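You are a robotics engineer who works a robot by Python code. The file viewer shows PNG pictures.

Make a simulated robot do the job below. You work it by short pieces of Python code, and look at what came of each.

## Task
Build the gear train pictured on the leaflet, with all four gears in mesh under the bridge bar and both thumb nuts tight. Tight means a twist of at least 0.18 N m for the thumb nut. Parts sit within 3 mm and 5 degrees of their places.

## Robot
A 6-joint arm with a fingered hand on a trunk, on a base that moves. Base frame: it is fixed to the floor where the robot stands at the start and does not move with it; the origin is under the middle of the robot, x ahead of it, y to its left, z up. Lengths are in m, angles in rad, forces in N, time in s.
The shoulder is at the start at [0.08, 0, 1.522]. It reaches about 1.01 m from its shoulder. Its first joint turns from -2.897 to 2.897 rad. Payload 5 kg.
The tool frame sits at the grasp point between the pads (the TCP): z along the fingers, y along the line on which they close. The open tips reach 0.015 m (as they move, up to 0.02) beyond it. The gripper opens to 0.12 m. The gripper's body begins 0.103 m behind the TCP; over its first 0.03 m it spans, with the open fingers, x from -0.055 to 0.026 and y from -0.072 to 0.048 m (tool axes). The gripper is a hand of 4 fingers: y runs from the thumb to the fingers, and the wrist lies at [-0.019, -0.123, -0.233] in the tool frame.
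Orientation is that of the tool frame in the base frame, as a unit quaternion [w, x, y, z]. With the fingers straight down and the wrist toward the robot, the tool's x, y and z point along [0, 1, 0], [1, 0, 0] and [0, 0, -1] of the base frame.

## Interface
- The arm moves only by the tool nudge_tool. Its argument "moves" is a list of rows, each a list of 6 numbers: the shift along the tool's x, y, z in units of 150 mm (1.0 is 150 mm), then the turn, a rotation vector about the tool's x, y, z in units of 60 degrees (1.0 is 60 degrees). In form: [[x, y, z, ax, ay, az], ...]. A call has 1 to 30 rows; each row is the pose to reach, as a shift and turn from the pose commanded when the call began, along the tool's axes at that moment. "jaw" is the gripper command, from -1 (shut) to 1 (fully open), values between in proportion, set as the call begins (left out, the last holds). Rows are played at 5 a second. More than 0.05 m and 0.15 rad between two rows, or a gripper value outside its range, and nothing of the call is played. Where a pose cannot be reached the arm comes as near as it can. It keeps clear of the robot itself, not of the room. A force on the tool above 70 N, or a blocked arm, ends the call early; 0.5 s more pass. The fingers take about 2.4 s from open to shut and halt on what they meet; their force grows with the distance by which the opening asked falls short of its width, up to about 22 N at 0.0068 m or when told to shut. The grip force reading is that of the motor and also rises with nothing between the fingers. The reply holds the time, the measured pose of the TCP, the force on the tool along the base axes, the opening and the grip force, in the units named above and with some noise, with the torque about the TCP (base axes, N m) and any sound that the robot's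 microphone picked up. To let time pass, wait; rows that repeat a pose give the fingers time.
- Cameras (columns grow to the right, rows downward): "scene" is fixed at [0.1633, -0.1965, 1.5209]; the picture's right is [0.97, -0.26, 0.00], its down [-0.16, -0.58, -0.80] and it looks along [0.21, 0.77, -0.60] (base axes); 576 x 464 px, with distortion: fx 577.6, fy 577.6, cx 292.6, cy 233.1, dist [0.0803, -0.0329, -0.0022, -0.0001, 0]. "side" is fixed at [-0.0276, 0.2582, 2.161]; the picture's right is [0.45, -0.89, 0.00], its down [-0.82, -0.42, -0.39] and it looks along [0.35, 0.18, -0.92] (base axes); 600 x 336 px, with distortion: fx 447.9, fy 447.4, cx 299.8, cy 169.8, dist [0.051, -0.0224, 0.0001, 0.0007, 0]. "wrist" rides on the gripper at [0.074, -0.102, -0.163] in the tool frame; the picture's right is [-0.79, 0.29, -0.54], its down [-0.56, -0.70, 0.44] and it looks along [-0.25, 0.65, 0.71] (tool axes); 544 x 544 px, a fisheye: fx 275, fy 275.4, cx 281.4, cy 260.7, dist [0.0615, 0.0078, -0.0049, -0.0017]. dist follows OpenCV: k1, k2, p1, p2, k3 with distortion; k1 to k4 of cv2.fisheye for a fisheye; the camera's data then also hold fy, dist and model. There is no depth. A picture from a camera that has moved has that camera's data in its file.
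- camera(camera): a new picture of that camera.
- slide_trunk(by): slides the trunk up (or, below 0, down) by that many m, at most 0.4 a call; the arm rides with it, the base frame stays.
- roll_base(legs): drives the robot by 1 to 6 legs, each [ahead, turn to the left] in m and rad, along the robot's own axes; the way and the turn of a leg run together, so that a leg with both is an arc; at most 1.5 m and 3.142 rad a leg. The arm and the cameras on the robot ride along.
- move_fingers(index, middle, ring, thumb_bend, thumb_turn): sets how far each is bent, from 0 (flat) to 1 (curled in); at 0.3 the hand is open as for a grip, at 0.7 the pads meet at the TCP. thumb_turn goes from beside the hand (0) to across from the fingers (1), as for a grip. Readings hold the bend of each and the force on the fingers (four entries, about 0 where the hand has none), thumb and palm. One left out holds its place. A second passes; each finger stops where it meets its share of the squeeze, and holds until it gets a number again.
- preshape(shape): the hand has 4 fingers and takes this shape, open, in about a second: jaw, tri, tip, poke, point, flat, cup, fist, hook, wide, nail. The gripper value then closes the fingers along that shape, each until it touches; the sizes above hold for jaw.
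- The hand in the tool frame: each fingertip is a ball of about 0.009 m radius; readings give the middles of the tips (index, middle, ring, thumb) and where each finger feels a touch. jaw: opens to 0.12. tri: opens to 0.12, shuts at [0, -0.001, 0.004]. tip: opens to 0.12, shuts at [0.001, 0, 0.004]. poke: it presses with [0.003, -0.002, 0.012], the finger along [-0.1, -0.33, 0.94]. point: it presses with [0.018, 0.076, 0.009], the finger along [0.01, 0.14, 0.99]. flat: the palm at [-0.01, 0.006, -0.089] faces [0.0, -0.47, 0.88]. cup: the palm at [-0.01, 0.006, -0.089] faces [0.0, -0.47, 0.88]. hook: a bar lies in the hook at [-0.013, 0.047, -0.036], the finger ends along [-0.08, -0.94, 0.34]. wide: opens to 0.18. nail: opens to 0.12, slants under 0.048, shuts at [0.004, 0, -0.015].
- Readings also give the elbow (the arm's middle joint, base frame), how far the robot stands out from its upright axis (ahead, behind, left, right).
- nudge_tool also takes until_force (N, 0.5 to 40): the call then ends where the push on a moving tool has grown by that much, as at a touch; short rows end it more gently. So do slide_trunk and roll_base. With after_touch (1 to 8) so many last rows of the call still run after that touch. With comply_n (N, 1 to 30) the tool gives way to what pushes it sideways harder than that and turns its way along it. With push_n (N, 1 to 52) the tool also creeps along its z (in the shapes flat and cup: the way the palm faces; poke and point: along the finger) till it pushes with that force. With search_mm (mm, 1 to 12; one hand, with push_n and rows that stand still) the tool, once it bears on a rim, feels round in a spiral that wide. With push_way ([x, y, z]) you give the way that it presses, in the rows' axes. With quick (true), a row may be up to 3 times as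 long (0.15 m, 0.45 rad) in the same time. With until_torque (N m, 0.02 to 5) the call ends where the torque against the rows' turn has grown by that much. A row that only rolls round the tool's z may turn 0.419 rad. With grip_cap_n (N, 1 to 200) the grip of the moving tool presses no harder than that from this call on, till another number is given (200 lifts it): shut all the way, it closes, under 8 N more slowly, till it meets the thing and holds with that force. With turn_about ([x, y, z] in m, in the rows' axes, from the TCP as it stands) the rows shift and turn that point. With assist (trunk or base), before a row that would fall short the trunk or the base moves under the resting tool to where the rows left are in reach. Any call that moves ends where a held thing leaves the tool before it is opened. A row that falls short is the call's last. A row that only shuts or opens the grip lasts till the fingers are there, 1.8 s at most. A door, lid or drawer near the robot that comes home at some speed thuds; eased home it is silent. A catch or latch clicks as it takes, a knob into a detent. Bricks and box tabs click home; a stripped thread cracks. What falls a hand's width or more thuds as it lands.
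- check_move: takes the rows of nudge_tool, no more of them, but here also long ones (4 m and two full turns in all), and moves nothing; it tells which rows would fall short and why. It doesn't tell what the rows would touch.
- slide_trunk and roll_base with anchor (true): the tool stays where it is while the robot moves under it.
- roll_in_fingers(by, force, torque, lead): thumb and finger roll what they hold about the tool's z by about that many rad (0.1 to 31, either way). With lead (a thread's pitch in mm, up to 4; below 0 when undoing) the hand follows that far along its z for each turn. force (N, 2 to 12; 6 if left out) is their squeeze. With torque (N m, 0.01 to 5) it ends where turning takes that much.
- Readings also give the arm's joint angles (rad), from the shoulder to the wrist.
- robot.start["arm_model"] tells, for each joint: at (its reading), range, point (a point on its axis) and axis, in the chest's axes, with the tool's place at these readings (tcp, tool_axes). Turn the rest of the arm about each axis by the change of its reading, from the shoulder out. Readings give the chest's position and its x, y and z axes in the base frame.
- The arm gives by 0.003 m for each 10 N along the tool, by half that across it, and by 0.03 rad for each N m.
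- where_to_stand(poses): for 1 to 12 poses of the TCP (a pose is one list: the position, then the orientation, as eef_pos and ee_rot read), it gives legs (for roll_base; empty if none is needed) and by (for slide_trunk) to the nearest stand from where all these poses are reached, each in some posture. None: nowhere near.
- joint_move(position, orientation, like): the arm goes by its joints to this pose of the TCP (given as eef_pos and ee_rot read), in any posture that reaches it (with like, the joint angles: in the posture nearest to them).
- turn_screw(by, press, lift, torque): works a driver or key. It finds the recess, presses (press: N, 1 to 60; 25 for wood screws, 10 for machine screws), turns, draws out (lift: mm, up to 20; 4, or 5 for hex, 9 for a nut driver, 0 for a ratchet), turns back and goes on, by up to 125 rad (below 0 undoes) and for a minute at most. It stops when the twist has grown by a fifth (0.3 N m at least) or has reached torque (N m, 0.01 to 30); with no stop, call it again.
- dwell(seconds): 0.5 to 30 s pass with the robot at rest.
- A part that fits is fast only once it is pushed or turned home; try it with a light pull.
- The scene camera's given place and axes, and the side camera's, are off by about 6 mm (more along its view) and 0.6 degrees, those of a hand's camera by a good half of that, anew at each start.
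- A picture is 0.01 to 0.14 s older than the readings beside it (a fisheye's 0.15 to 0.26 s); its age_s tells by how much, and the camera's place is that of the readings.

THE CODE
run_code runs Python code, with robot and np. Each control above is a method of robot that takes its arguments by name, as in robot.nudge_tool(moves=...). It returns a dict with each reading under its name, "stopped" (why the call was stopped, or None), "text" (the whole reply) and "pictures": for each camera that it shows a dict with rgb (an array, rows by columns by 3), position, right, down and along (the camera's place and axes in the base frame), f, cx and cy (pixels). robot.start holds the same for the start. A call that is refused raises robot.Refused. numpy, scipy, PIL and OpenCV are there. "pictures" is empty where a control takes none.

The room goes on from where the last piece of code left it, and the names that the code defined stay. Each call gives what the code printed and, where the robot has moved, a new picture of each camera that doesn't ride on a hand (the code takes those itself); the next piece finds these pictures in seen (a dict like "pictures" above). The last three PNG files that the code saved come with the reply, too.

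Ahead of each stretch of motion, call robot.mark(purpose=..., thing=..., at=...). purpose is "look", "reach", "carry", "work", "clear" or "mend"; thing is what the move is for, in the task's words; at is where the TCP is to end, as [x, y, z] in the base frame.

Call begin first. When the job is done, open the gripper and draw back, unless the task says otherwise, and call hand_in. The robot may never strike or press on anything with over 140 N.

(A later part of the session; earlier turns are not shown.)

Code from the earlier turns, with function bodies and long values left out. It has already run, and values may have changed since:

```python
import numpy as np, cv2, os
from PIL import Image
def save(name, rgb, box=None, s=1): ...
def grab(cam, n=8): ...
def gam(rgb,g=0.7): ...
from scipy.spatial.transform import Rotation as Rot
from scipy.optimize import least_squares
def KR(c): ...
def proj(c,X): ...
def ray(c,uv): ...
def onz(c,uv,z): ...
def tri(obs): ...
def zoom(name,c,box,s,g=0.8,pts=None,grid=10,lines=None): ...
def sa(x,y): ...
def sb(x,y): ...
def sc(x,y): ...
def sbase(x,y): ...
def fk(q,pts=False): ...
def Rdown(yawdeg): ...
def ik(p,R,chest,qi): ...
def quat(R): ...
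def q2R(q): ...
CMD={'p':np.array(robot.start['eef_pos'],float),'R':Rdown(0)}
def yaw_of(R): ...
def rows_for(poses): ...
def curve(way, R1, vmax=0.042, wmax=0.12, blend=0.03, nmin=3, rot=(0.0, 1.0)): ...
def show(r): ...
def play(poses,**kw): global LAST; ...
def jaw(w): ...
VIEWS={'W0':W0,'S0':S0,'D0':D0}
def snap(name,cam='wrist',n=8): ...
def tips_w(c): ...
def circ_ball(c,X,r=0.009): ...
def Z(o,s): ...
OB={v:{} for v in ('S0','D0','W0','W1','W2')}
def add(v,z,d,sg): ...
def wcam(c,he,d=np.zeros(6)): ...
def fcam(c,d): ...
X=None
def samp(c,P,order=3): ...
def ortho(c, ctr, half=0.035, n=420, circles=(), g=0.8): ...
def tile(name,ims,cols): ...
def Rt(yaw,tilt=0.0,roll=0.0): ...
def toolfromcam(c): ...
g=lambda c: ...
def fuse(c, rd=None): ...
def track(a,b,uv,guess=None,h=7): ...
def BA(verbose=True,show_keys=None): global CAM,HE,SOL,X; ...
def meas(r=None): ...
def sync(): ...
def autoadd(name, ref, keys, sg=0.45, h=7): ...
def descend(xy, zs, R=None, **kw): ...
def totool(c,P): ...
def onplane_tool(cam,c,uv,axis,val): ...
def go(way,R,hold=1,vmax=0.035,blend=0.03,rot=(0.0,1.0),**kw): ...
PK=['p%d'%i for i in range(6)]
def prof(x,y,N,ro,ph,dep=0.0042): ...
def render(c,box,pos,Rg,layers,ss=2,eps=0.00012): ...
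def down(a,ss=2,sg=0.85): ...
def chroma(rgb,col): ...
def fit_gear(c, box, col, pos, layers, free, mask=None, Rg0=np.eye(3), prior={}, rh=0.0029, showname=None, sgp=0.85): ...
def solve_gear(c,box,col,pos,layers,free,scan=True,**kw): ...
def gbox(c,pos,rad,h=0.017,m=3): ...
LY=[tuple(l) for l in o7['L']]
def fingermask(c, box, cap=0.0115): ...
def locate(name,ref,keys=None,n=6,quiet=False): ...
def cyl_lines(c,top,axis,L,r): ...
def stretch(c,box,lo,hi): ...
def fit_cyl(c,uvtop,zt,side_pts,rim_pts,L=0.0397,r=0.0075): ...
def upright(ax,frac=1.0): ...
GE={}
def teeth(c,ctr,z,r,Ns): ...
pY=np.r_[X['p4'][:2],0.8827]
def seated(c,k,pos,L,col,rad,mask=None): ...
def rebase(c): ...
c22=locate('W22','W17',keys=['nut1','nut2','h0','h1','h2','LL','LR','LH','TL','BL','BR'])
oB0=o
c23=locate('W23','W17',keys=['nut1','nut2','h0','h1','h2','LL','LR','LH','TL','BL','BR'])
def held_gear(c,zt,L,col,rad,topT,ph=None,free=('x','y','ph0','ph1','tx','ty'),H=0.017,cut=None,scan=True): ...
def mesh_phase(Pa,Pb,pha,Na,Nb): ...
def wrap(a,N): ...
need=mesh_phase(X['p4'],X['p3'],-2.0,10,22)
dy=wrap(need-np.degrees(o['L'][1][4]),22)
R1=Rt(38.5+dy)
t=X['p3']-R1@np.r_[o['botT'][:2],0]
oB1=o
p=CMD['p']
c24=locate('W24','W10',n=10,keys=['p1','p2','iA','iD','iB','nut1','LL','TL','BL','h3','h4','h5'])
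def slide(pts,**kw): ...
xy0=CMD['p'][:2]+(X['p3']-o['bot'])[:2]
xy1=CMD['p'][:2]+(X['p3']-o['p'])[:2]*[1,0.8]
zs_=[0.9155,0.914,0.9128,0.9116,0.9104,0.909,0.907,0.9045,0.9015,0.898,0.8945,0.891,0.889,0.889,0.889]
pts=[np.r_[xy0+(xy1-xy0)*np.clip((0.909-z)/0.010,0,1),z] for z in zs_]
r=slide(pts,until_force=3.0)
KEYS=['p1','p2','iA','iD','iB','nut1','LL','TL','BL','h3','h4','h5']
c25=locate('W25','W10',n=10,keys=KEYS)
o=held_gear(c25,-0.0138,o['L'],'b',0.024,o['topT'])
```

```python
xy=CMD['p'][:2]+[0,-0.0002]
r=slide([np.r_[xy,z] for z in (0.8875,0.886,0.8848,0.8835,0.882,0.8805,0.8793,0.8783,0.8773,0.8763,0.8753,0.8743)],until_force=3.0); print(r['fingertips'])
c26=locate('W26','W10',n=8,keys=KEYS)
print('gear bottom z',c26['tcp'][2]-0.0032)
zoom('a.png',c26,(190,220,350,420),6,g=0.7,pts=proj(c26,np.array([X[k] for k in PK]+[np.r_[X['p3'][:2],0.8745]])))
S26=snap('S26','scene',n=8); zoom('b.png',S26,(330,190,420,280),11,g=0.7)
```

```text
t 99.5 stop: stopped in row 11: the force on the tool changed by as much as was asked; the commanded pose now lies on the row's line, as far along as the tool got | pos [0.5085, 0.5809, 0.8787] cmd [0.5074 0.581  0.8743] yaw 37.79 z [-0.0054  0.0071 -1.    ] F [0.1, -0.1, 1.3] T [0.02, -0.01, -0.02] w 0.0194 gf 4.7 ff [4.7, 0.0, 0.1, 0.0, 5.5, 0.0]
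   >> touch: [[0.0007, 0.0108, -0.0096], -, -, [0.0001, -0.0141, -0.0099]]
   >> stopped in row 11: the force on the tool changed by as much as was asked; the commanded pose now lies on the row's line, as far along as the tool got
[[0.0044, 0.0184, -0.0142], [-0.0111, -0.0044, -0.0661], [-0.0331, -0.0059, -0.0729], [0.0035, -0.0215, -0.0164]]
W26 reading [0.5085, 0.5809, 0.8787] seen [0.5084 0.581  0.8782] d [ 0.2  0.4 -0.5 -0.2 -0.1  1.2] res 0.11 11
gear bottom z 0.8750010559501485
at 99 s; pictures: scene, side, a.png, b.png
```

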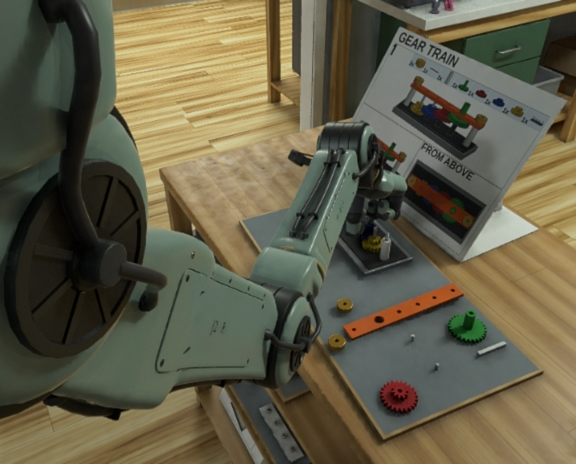

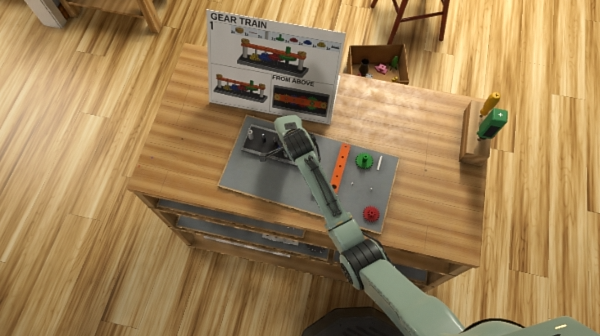

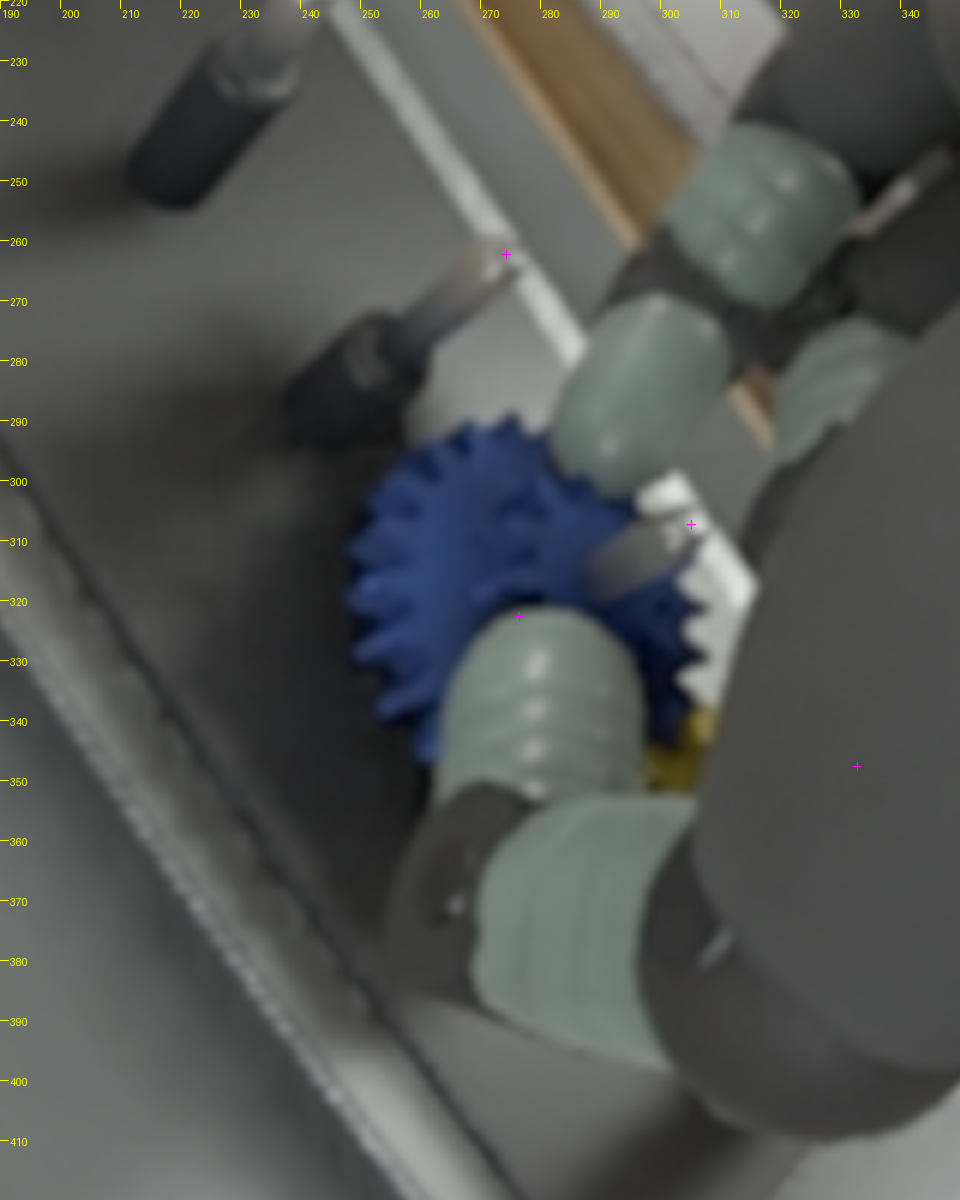

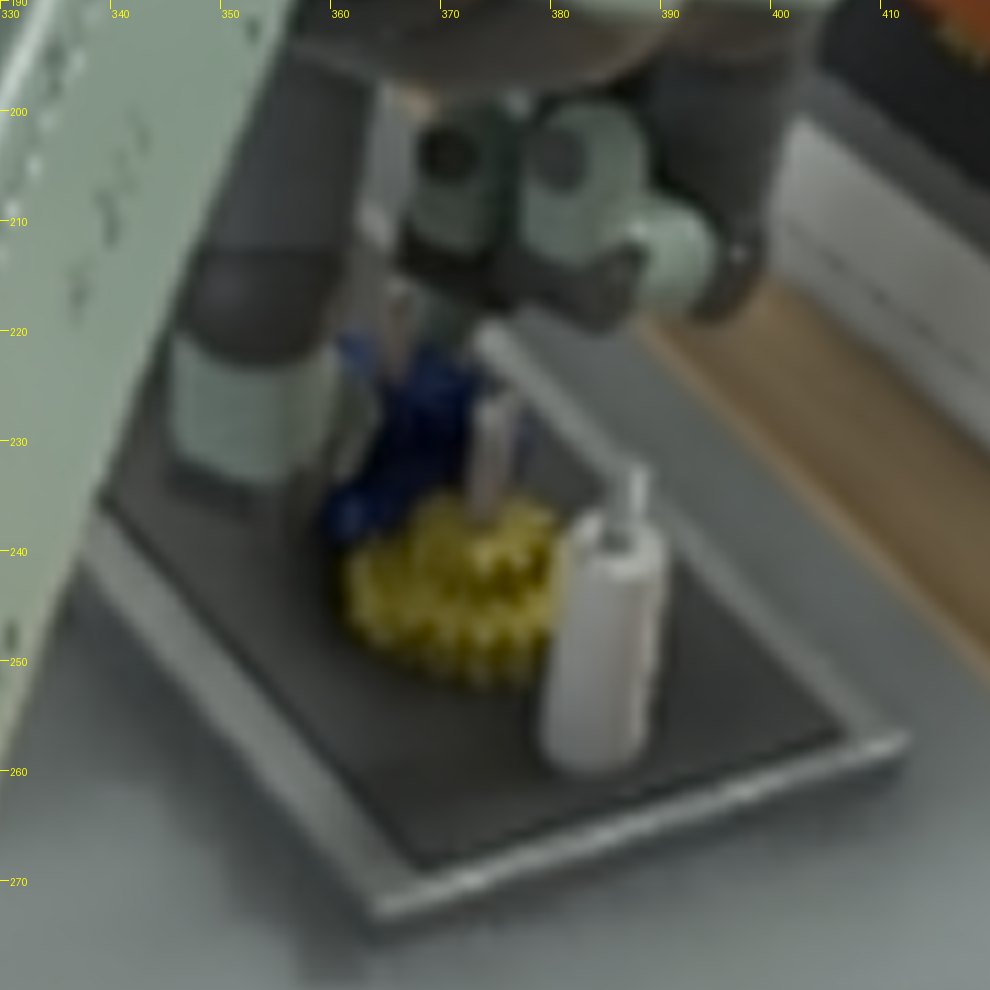

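```python
robot.mark(purpose='clear',thing='blue gear',at=[0.508,0.581,0.935])
rebase(c26)
r=play([(CMD['p'],CMD['R']),(CMD['p']+[0,0,0.001],CMD['R'])],jaw=jaw(0.032)); print(r['fingertips'])
R1=Rt(42.8); t=GE['red']['p']-R1@np.array([0.0038,0.0,0])
robot.mark(purpose='reach',thing='red gear',at=[round(t[0],4),round(t[1],4),0.851])
p=CMD['p']
r=go([(p[0],p[1],0.945),(0.455,0.42,0.94),(t[0],t[1],0.905),(t[0]-0.0008,t[1]-0.0004,0.861)],R1,hold=2,vmax=0.04,blend=0.035,rot=(0.15,0.85)); print(r['fingertips'],t,r['elbow'])
c27=locate('W27','W17',keys=['nut1','nut2','h0','h1','h2','h3','h4','LL','LR','LH','TL','BL','BR'])
LR_=[tuple(l) for l in GE['red']['L']]; LR_=[(-0.0092,0,10,0.0119,LR_[0][4]),(-0.017,-0.0092,24,0.026,LR_[1][4])]
box=gbox(c27,GE['red']['p'],0.026); o=solve_gear(c27,box,'r',GE['red']['p'],LR_,['x','y','ph0','ph1'],mask=fingermask(c27,box),scan=False)
print('red in tool',totool(c27,o['p']),o['p'],np.degrees([l[4] for l in o['L']])); oR0=o
Image.fromarray(o['im']).save('a.png')
S27=snap('S27','scene',n=10); cs=fcam(S27,SOL.x[6:12]); zoom('b.png',S27,(320,170,420,280),10,g=0.7)
oBs=seated(cs,'blue',np.r_[X['p3'][:2],0.892],[(-0.0095,0,11,0.0131,0),(-0.017,-0.0095,22,0.0242,0)],'b',0.024)
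```

```text
t 101.0 stop: None | pos [0.5087, 0.581, 0.879] cmd [0.5076 0.5808 0.8792] yaw 37.79 z [-0.0036  0.0062 -1.    ] F [0.5, -0.7, 0.1] T [0.0, -0.03, 0.0] w 0.0318 gf 0.0 ff [0.1, 0.0, 0.0, 0.0, 0.0, 0.0]
[[0.0037, 0.0251, -0.0148], [-0.0106, -0.005, -0.0563], [-0.0332, -0.0075, -0.0662], [0.0026, -0.0256, -0.0162]]
t 104.4 stop: None | pos [0.4318, 0.2417, 0.8591] cmd [0.4313 0.241  0.861 ] yaw 42.82 z [-0.0047  0.0042 -1.    ] F [-0.2, -0.5, -0.4] T [0.01, 0.03, 0.03] w 0.0317 gf 0.0 ff [0.0, 0.0, 0.1, 0.0, 0.1, 0.0]
   >> mean force: [0.36, -0.19, -0.18]
[[0.0037, 0.0251, -0.0148], [-0.011, -0.0047, -0.0547], [-0.0332, -0.0075, -0.0662], [0.0026, -0.0256, -0.0162]] [0.43210622 0.24138885 0.86630338] [0.07, -0.0061, 0.9816]
W27 reading [0.4318, 0.2417, 0.8591] seen [0.4319 0.2416 0.86  ] d [ 0.5 -0.1  0.7  0.7 -0.4 -0.3] res 0.06 13
red in tool [[ 3.37691228e-03  2.55393704e-05 -6.31160321e-03]] [0.42969251 0.24408405 0.86630338] [-9.94978294 -0.35412845]
blue 1686 [0.0001 0.0009 0.    ] ph [ 1.2 -6.8]
at 104 s; pictures: scene, side, a.png, b.png
```

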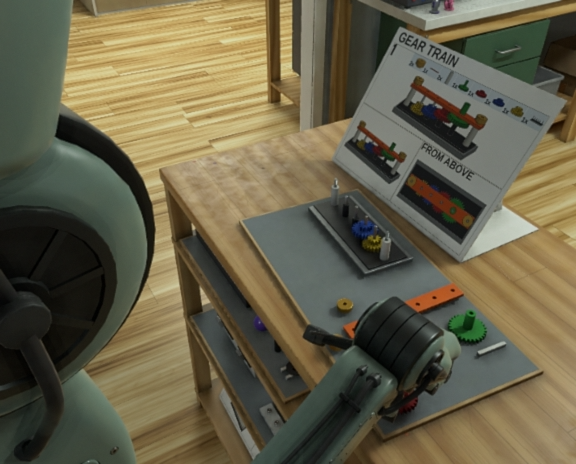

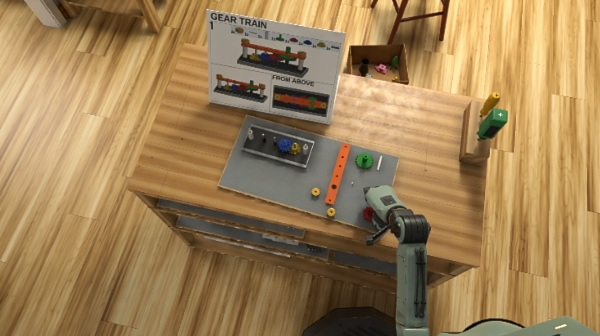

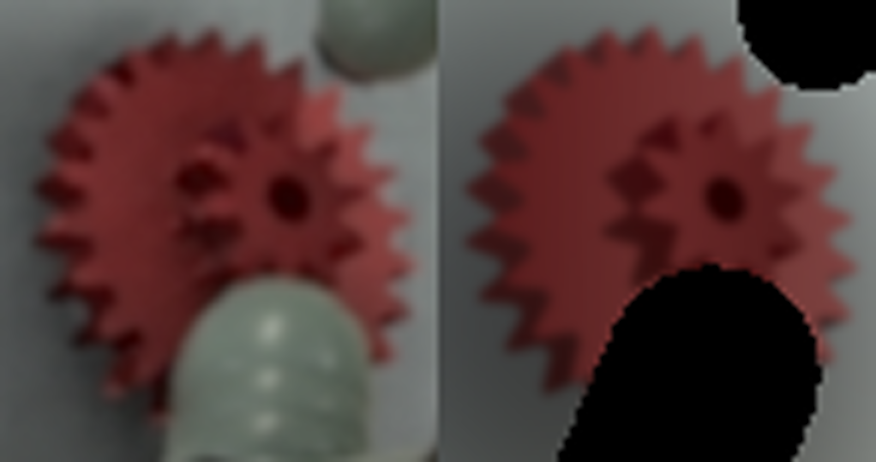

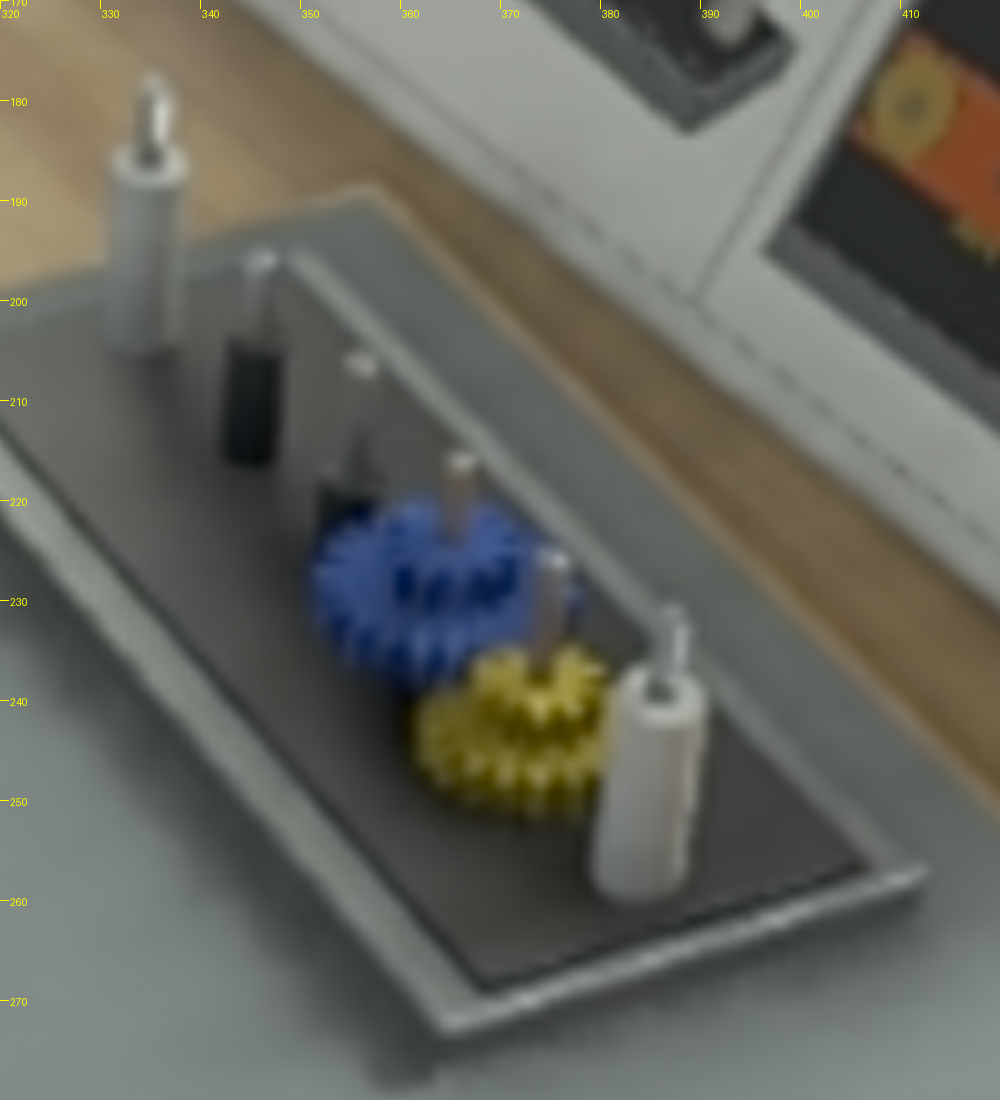

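```python
rebase(c27)
xy=CMD['p'][:2]
r=descend(xy,(0.857,0.8548,0.8533,0.8522,0.8512,0.8502,0.8492,0.8482,0.8472),until_force=2.0); print(r['fingertips'])
r=play([(CMD['p'],CMD['R'])]*5,jaw=-1,grip_cap_n=8,push_n=2); print(r['fingertips'])
KR_=['nut1','nut2','h0','h1','h2','h3','h4','LL','LR','LH','TL','BL','BR']
c28=locate('W28','W17',keys=KR_)
box=gbox(c28,oR0['p'],0.026); o=solve_gear(c28,box,'r',oR0['p'],oR0['L'],['x','y','ph0','ph1'],mask=fingermask(c28,box),scan=False)
topT=totool(c28,o['p'])[0]; print('red in tool',topT,o['p'],np.degrees([l[4] for l in o['L']])); oR1=o
zoom('c.png',c28,(220,240,350,390),6,g=0.6)
if min(r['finger forces'][0],r['finger forces'][4])>2:
    robot.mark(purpose='carry',thing='red gear',at=[0.504,0.612,0.887])
    rebase(c28); CMD['p'][2]-=0.0008; p=CMD['p'].copy()
    r=play([(p+[0,0,dz],CMD['R']) for dz in (0.0015,0.005,0.011,0.017,0.020,0.020)]); print(r['fingertips'])
    c29=locate('W29','W17',keys=KR_)
    o=held_gear(c29,topT[2]+0.0005,oR1['L'],'r',0.026,topT); Image.fromarray(o['im']).save('b.png')
    zoom('a.png',c29,(220,240,350,390),6,g=0.6)
```

```text
t 106.5 stop: stopped in row 8: the force on the tool changed by as much as was asked; the commanded pose now lies on the row's line, as far along as the tool got | pos [0.4321, 0.2408, 0.8515] cmd [0.4311 0.2414 0.8472] yaw 42.82 z [-0.0047  0.0042 -1.    ] F [0.0, 0.1, 1.9] T [0.01, -0.01, -0.03] w 0.0316 gf 0.1 ff [1.5, 0.0, 0.0, 0.1, 0.0, 0.0]
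   >> touch: [[0.0069, 0.02, -0.005], -, -, -]
   >> stopped in row 8: the force on the tool changed by as much as was asked; the commanded pose now lies on the row's line, as far along as the tool got
[[0.0041, 0.0252, -0.0156], [-0.011, -0.0047, -0.0547], [-0.0332, -0.0075, -0.0662], [0.0026, -0.0256, -0.0162]]
t 109.0 stop: None | pos [0.4324, 0.2409, 0.8507] cmd [0.4311 0.2414 0.8515] yaw 42.82 z [-0.0029  0.0034 -1.    ] F [1.1, 0.4, 3.8] T [0.0, 0.0, 0.0] w 0.0174 gf 7.9 ff [8.8, 0.1, 0.1, 0.0, 7.1, 0.1]
   >> mean force: [0.03, 0.23, 2.44]
   >> touch: [[0.003, 0.0102, -0.0103], -, -, [0.0021, -0.0131, -0.0133]]
[[0.005, 0.0166, -0.0148], [-0.0108, -0.0019, -0.0686], [-0.0333, -0.0048, -0.0776], [0.0029, -0.0194, -0.0172]]
W28 reading [0.4324, 0.2409, 0.8507] seen [0.4319 0.241  0.8509] d [-0.4  0.1 -0.1  1.2 -0.5  0.1] res 0.04 13
red in tool [ 0.00378704 -0.00118115 -0.01543437] [0.42850087 0.24292257 0.86630338] [-7.99985572  1.41577659]
t 110.3 stop: None | pos [0.431, 0.2409, 0.8699] cmd [0.4311 0.2408 0.8701] yaw 42.82 z [-0.0047  0.0042 -1.    ] F [0.0, 0.7, -0.4] T [0.0, 0.03, 0.0] w 0.0169 gf 8.4 ff [6.9, 0.0, 0.0, 0.0, 6.6, 0.1]
   >> touch: [[0.0032, 0.0096, -0.0107], -, -, [0.0019, -0.0132, -0.0116]]
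[[0.005, 0.0166, -0.0148], [-0.0108, -0.0019, -0.0686], [-0.0333, -0.0048, -0.0776], [0.0029, -0.0194, -0.0172]]
W29 reading [0.431, 0.2409, 0.8699] seen [0.4316 0.2407 0.869 ] d [ 0.   0.1 -1.3  1.1 -0.7 -0.1] res 0.04 13
cost 3255 top [ 0.0036 -0.0014 -0.0149] bot [ 0.0036 -0.0017  0.0021] tilt [-0.5  1.1] ph [-7.2  2.2]
at 110 s; pictures: scene, side, c.png, b.png, a.png
```

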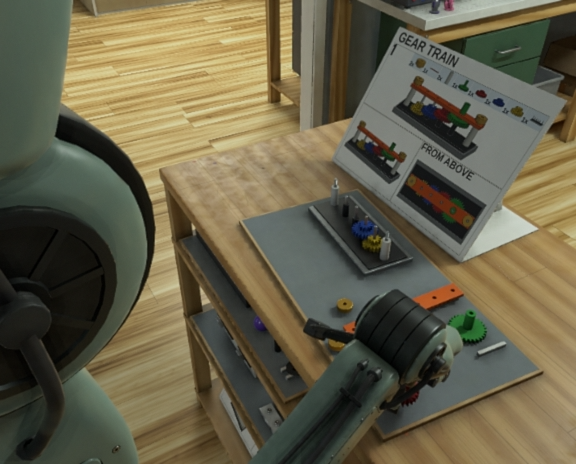

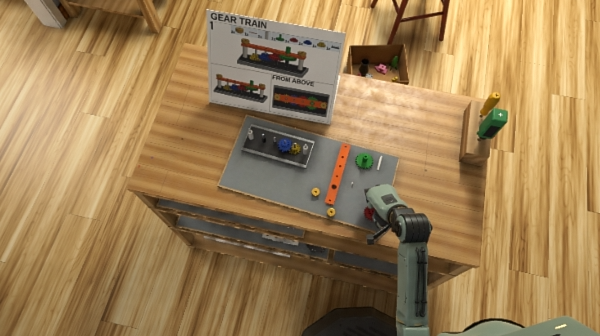

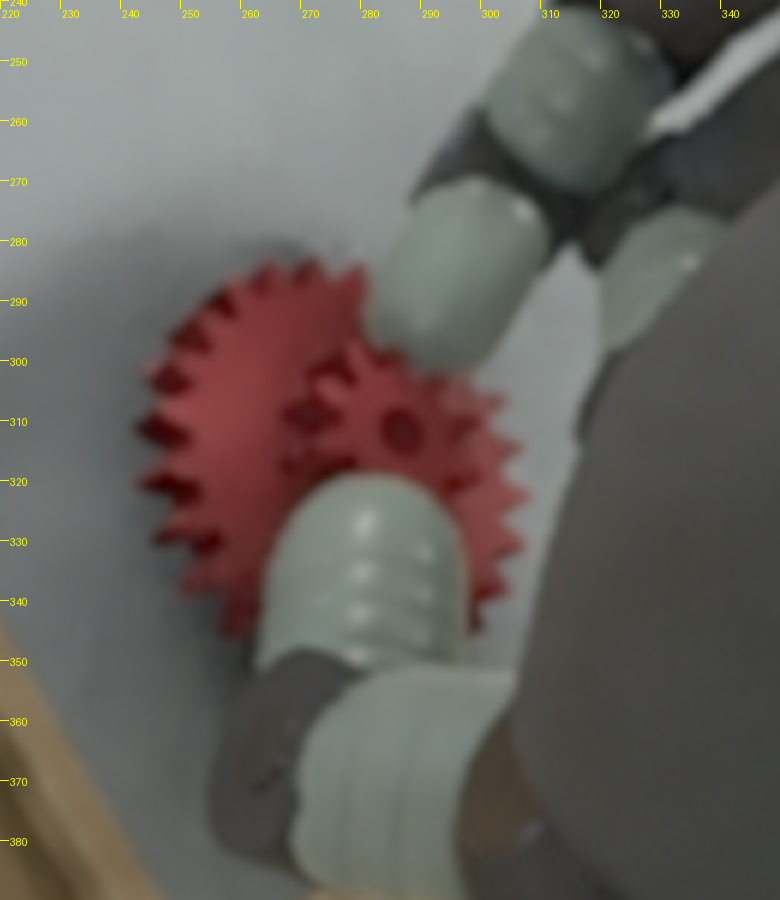

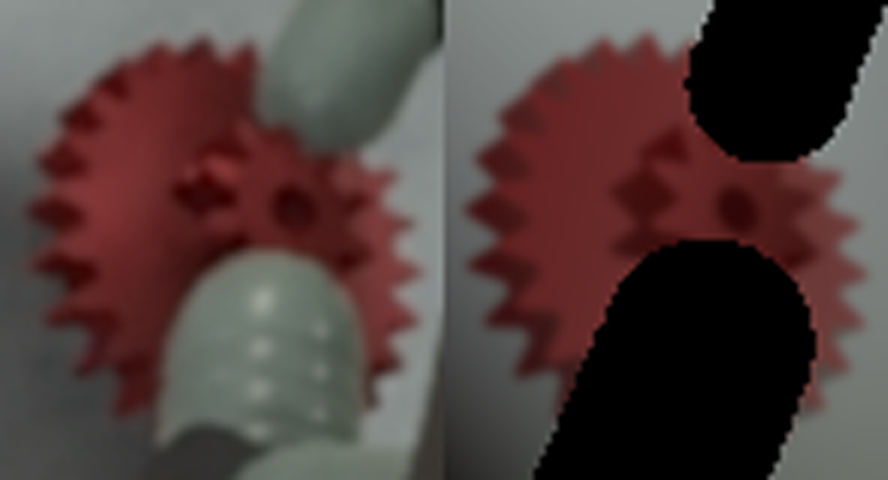

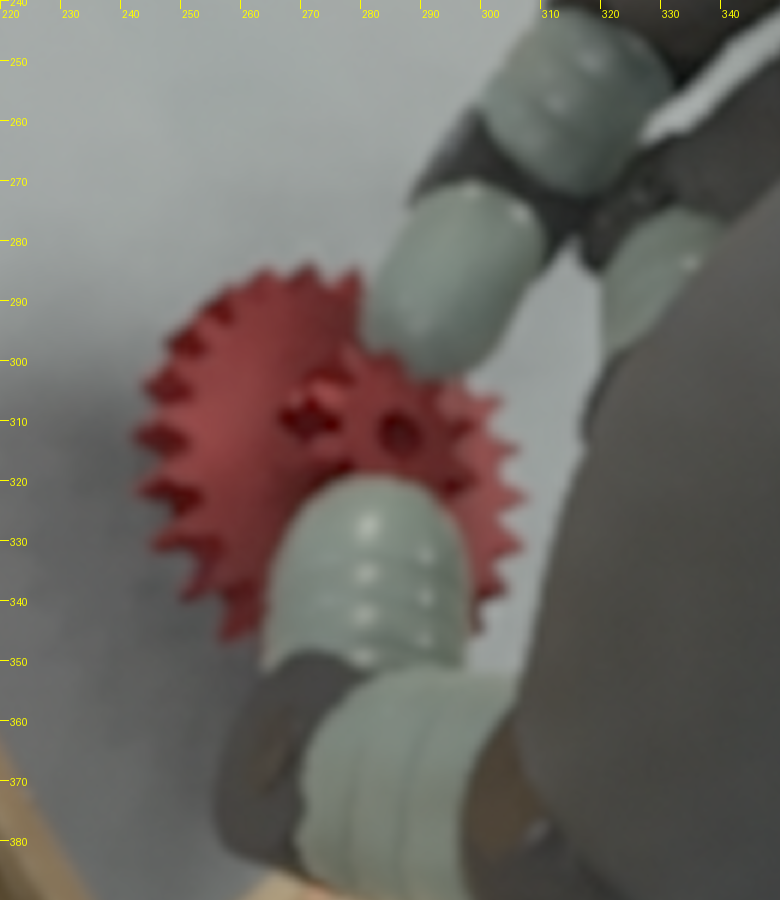

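```python
def notcol(c,cols,grow=1):
    from scipy.ndimage import binary_dilation
    def m(box):
        I=c['rgb'][box[1]:box[3],box[0]:box[2]]; B=np.zeros(I.shape[:2],bool)
        for col in cols:
            R,G,Bl=I[...,0],I[...,1],I[...,2]; s=I.sum(-1)+30
            B|={'y':(np.minimum(R,G)-Bl)/s>0.09,'b':(Bl-np.maximum(R,G))/s>0.07,'r':(R-np.maximum(G,Bl))/s>0.12,'g':(G-np.maximum(R,Bl))/s>0.08}[col]
        return ~binary_dilation(B,iterations=grow)
    return m
S29=snap('S29','scene',n=16); cs=fcam(S29,SOL.x[6:12]); cs['rgb']=(S29['rgb']*16+S27['rgb']*10)/26
LBs=[(-0.0095,0,11,0.0131,0),(-0.017,-0.0095,22,0.0242,0)]
a=seated(cs,'blue scene',np.r_[X['p3'][:2],0.892],LBs,'b',0.024,notcol(cs,'y'))
b=seated(c29,'blue wrist',np.r_[X['p3'][:2],0.892],LBs,'b',0.024,notcol(c29,'y'))
e=seated(cs,'yellow scene',pY,LY,'y',0.02,notcol(cs,'b'))
Image.fromarray(a['im']).resize((a['im'].shape[1]*2,a['im'].shape[0]*2)).save('c.png')
phB=np.degrees(a['L'][0][4])
need=mesh_phase(X['p3'],X['p2'],0.8,11,24); dy=wrap(need-np.degrees(o['L'][1][4]),24); print(need,dy)
R1=Rt(42.8+dy); t=X['p2']-R1@np.r_[o['botT'][:2],0]; oR2=o
p=CMD['p']
r=go([(p[0]+0.003,p[1]+0.01,0.92),(t[0]-0.018,t[1]-0.05,0.942),(t[0]-0.0008,t[1]-0.0002,0.935),(t[0]-0.0008,t[1]-0.0002,0.9165)],R1,hold=2,vmax=0.033,blend=0.02); print(r['fingertips'],t)
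KEYS=['p0','p1','iA','iD','iB','LL','TL','BL']
c30=locate('W30','W10',n=10,keys=KEYS+['nut1','h4','h5'])
o=held_gear(c30,-0.0146,oR2['L'],'r',0.026,oR2['topT']); print('axle-bot',X['p2']-o['bot'],'axle-top',X['p2']-o['p']); Image.fromarray(o['im']).save('b.png')
zoom('a.png',c30,(170,210,350,440),5,g=0.7,pts=proj(c30,np.array([X[k] for k in PK]+[np.r_[X['p2'][:2],0.884]])))
```

```text
blue scene 411 [-0.0002  0.0021  0.    ] ph [ 4.4 10.6]
blue wrist 759 [0.0001 0.0034 0.    ] ph [3.8 5.8]
yellow scene 408 [0.    0.001 0.   ] ph [-5.3 -7.4]
2.3858151604883915 0.19956437266109184
t 114.1 stop: None | pos [0.5047, 0.6134, 0.9173] cmd [0.5047 0.6128 0.9165] yaw 42.82 z [-0.0055  0.0024 -1.    ] F [1.2, -0.1, 0.4] T [0.01, 0.0, 0.03] w 0.0159 gf 7.7 ff [6.9, 0.1, 0.1, 0.0, 6.8, 0.0]
   >> mean force: [0.11, -0.01, -0.45]
   >> touch: [[0.0026, 0.0088, -0.0089], -, -, [0.0015, -0.0137, -0.0122]]
[[0.005, 0.0166, -0.0148], [-0.0108, -0.0019, -0.0686], [-0.0333, -0.0048, -0.0776], [0.0033, -0.0199, -0.0161]] [0.5055129  0.6129746  0.90962662]
W30 reading [0.5047, 0.6134, 0.9173] seen [0.5059 0.6125 0.9166] d [ 0.7 -0.6 -0.7 -0.8 -0.7 -1.1] res 0.32 10
cost 5461 top [ 0.0036 -0.0025 -0.0146] bot [ 0.0036 -0.0017  0.0024] tilt [ 2.2 -1.7] ph [-9.1  0.7]
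axle-bot [-0.00039484  0.00038072 -0.00456061] axle-top [ 0.00011681  0.00103145 -0.02154045]
at 114 s; pictures: scene, side, c.png, b.png, a.png
```

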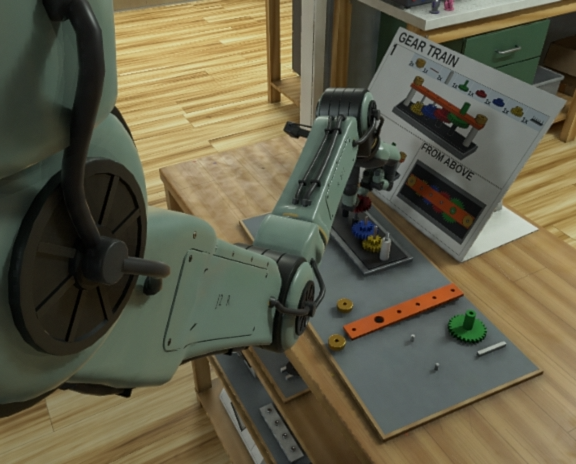

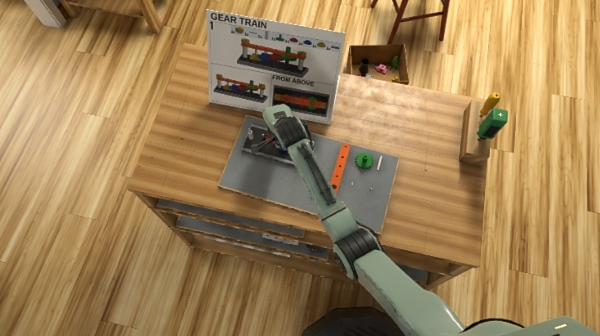

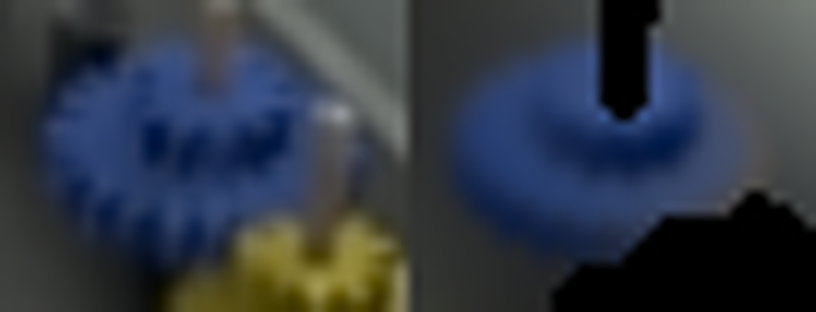

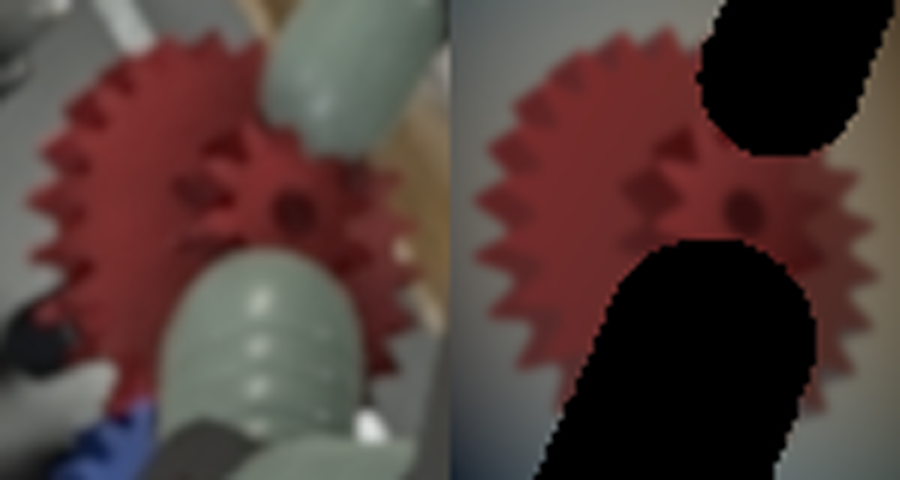

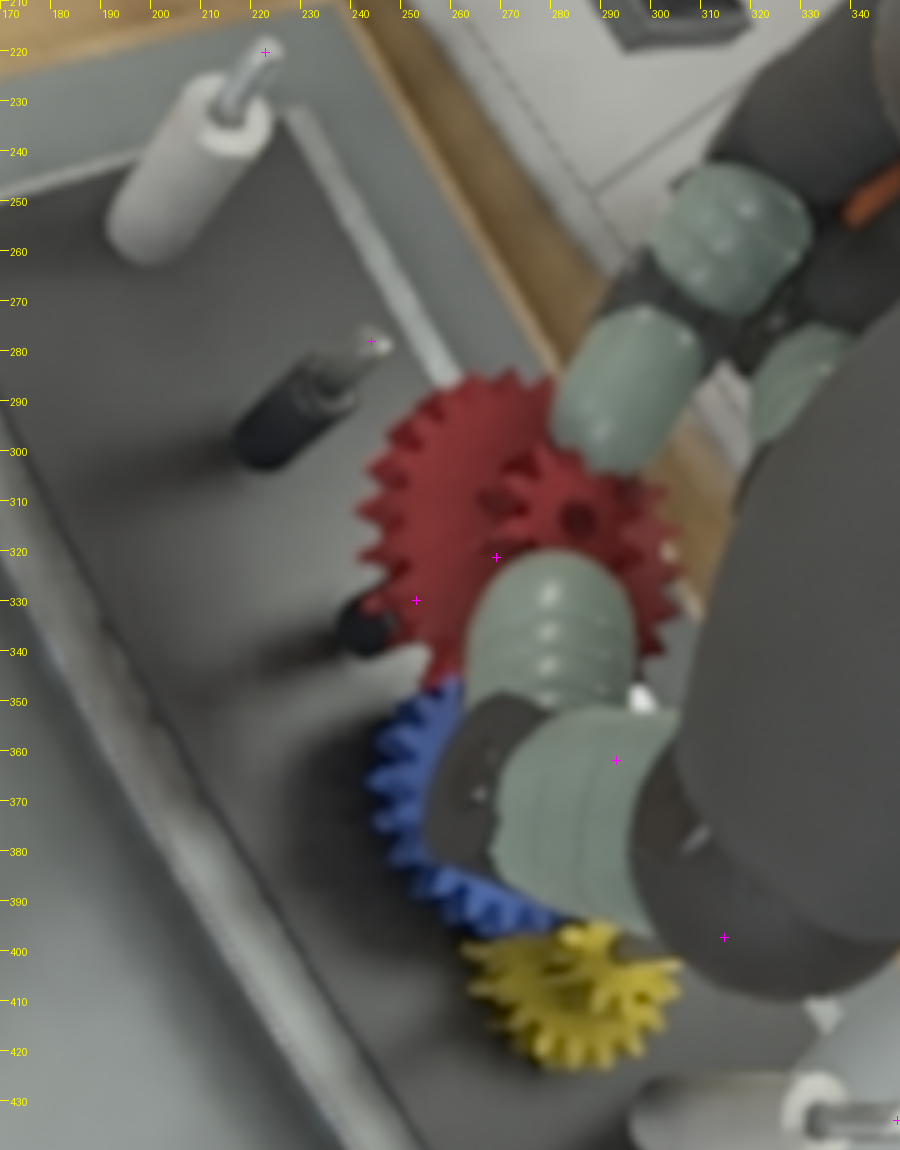

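```python
print({k:np.round(v[0]-proj(c30,X[k])[0]-(OB['W10'][k][0]-proj(CAM['W10'],X[k])[0]),1).tolist() for k,v in c30['ob'].items()})
def relocate(name,ref,keys):
    c=VIEWS[name]; import io,contextlib
    with contextlib.redirect_stdout(io.StringIO()): autoadd(name,ref,keys)
    ob=OB.pop(name); ks=list(ob); P=np.array([X[k] for k in ks]); UV=np.array([ob[k][0]-(OB[ref][k][0]-proj(CAM[ref],X[k])[0]) for k in ks])
    f=lambda d:np.r_[((proj(wcam(c,HE,d),P)-UV)/0.25).ravel(),d[:3]/0.0015,d[3:]/0.0015]
    s=min((least_squares(f,np.r_[d0,0,0,0],loss='cauchy',x_scale=0.001) for d0 in np.vstack([np.zeros(3),np.eye(3)*0.001,-np.eye(3)*0.001])),key=lambda s:s.cost)
    o=wcam(c,HE,s.x); o['ob']=ob
    print(name,'seen',np.round(o['tcp'],4),np.round(s.x*1000,1),dict(zip(ks,np.round(np.hypot(*s.fun[:-6].reshape(-1,2).T)*0.25,1).tolist()))); return o
c30=relocate('W30','W10',['p0','p1','iA','iB','nut1','h4','h5','LL','TL','BL'])
zoom('w.png',c30,(0,0,544,544),2,grid=50,pts=proj(c30,np.array(list(X.values()))))
def wheel_phase(c,ctr,N,ro,z0,z1,col,region):
    # silhouette of the visible teeth in a colour channel
    x0,y0,x1,y1=region[0]; M=region[1]; I=c['rgb'][y0:y1,x0:x1]; ch=chroma(I,col)/(I.sum(-1)/3+25); out=[]
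    for ph in np.arange(0,360/N,0.5):
        sil=down(render(c,region[0],np.r_[ctr[:2],z1],np.eye(3),[(z0-z1,0,N,ro,np.radians(ph))])[0][1]); A=np.c_[sil[M],np.ones(M.sum())]
        out.append((np.linalg.lstsq(A,ch[M],rcond=None)[1][0],ph))
    return out
bx=(238,346,284,402); M=np.zeros((56,46),np.uint8); cv2.fillPoly(M,[np.array([(0,2),(19,2),(15,22),(15,37),(32,44),(22,49),(0,55)])],1)
out=wheel_phase(c30,X['p3'],22,0.0242,0.875,0.8826,'b',(bx,M>0)); print([(round(a,2),float(b)) for a,b in sorted(out)[:4]],max(out))
o=held_gear(c30,-0.014,oR2['L'],'r',0.026,oR2['topT']); print('axle-bot',X['p2']-o['bot'],'axle-top',X['p2']-o['p'])
```

```text
{'p0': [0.0, 0.6], 'p1': [0.1, -0.0], 'iA': [-0.3, -0.1], 'iD': [1.6, 2.2], 'iB': [1.2, 0.3], 'LL': [7.9, 4.1], 'TL': [-9.6, -7.0], 'BL': [-0.4, -0.2], 'h4': [-0.1, -0.1], 'h5': [-0.0, -0.0]}
W30 seen [0.506  0.6126 0.9165] [ 0.8 -0.6 -0.8 -1.  -1.  -1.4] {'p0': 0.6, 'p1': 0.1, 'iA': 0.2, 'iB': 1.2, 'h4': 0.1, 'h5': 0.0, 'LL': 8.9, 'TL': 11.9, 'BL': 0.4}
[(np.float64(9.45), 6.5), (np.float64(9.5), 6.0), (np.float64(9.54), 7.0), (np.float64(9.76), 5.5)] (np.float64(19.205644361762307), np.float64(14.5))
cost 5217 top [ 0.0033 -0.0022 -0.014 ] bot [ 0.0034 -0.0013  0.003 ] tilt [ 2.2 -1.6] ph [-9.1  0.7]
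axle-bot [-0.00085282  0.00025077 -0.00386057] axle-top [-0.0003775   0.00091748 -0.02084084]
at 114 s; pictures: w.png
```

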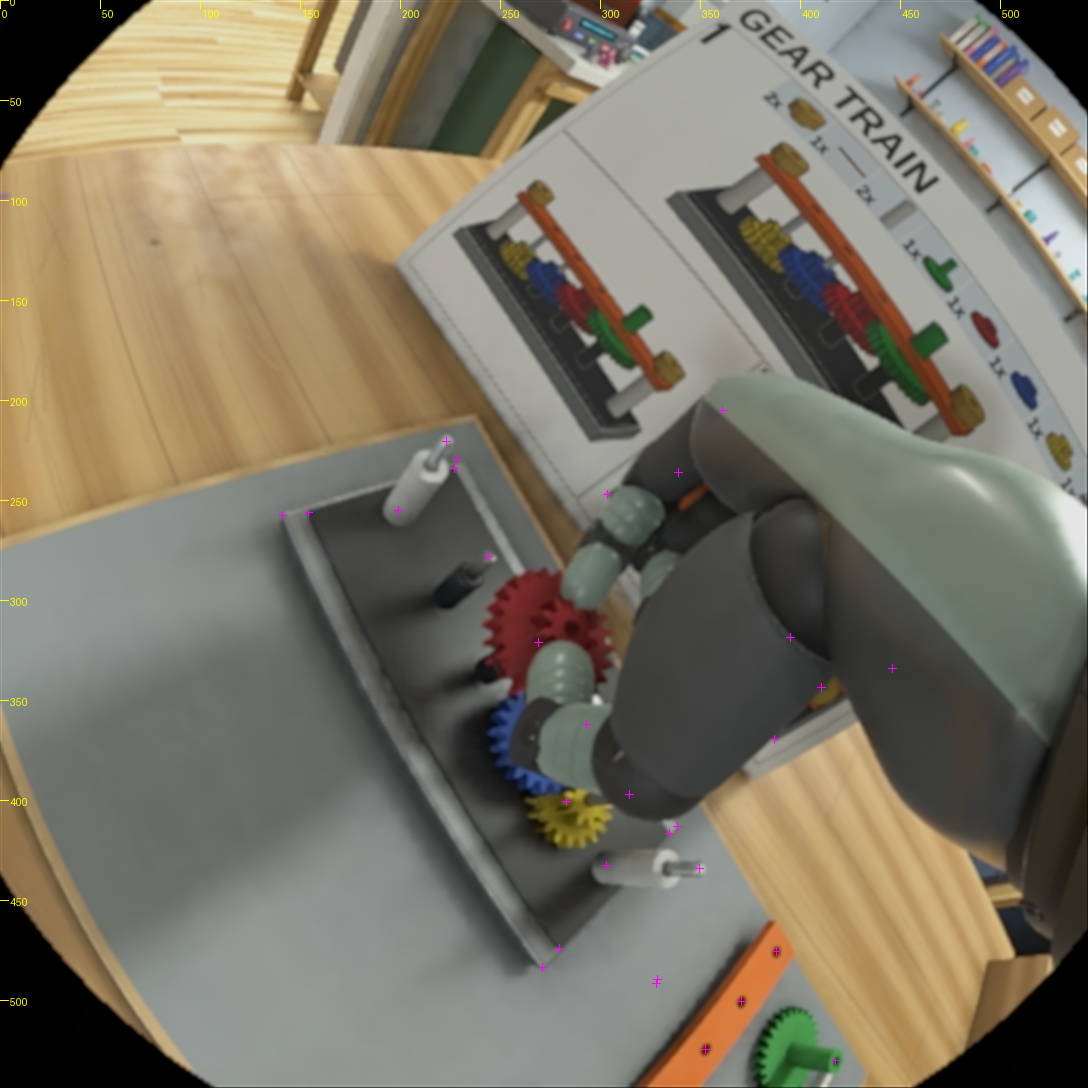

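```python
def slide_turn(zs,xy0,xy1,dyaw,za,zb,pivotT,**kw):
    R0=CMD['R'].copy(); poses=[]
    for z in zs:
        u=float(np.clip((za-z)/(za-zb),0,1)); Rz=Rot.from_rotvec([0,0,np.radians(dyaw*u)]).as_matrix()
        d=R0@pivotT-Rz@R0@pivotT; poses.append((np.r_[xy0+(xy1-xy0)*u+d[:2],z],Rz@R0))
    r=play(poses,**kw)
    if r['stopped']:
        if 'measured one' in r['stopped']: CMD['p'],CMD['R']=meas()
        else:
            z=meas()[0][2]; i=int(np.argmin([abs(p[2]-z) for p,_ in poses])); CMD['p']=np.r_[poses[i][0][:2],z]; CMD['R']=poses[i][1]
    return r
xy0=CMD['p'][:2]+[-0.0011,0.0002]; xy1=xy0+[0.0003,0.0004]
r=slide_turn([0.9153,0.914,0.9128,0.9116,0.9104,0.909,0.907,0.905,0.9025,0.900,0.898,0.898,0.898],xy0,xy1,3.0,0.909,0.900,o['botT'],until_force=3.0); print(r['fingertips'])
K30=['p0','p1','iA','iB','h4','h5','BL']
c31=locate('W31','W10',n=10,keys=K30)
o=held_gear(c31,-0.014,o['L'],'r',0.026,o['topT']); print('axle-bot',X['p2']-o['bot'],'axle-top',X['p2']-o['p']); Image.fromarray(o['im']).save('b.png')
zoom('a.png',c31,(170,210,350,440),5,g=0.7,pts=proj(c31,np.array([X[k] for k in PK])))
```

```text
t 116.9 stop: None | pos [0.5045, 0.6123, 0.8985] cmd [0.504  0.6136 0.898 ] yaw 45.95 z [-0.0037  0.0015 -1.    ] F [0.5, -1.1, -0.4] T [0.0, 0.03, -0.03] w 0.0158 gf 7.7 ff [6.9, 0.0, 0.0, 0.1, 7.3, 0.0]
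   >> mean force: [-0.29, -0.32, 0.26]
   >> touch: [[0.0019, 0.0092, -0.0095], -, -, [0.002, -0.0143, -0.0124]]
[[0.0047, 0.015, -0.0145], [-0.0108, -0.0019, -0.0686], [-0.0333, -0.0048, -0.0776], [0.0027, -0.0208, -0.0163]]
W31 reading [0.5045, 0.6123, 0.8985] seen [0.5057 0.6138 0.8988] d [ 1.1  0.8  0.3 -0.2 -1.2 -1.1] res 0.13 7
cost 4521 top [ 0.0036 -0.0026 -0.014 ] bot [ 0.0036 -0.002   0.003 ] tilt [ 1.6 -1.3] ph [-7.9  3.9]
axle-bot [ 6.51761668e-05 -4.12526330e-04  1.38307330e-02] axle-top [ 4.37898462e-04  6.10234142e-05 -3.15858218e-03]
at 117 s; pictures: scene, side, b.png, a.png
```

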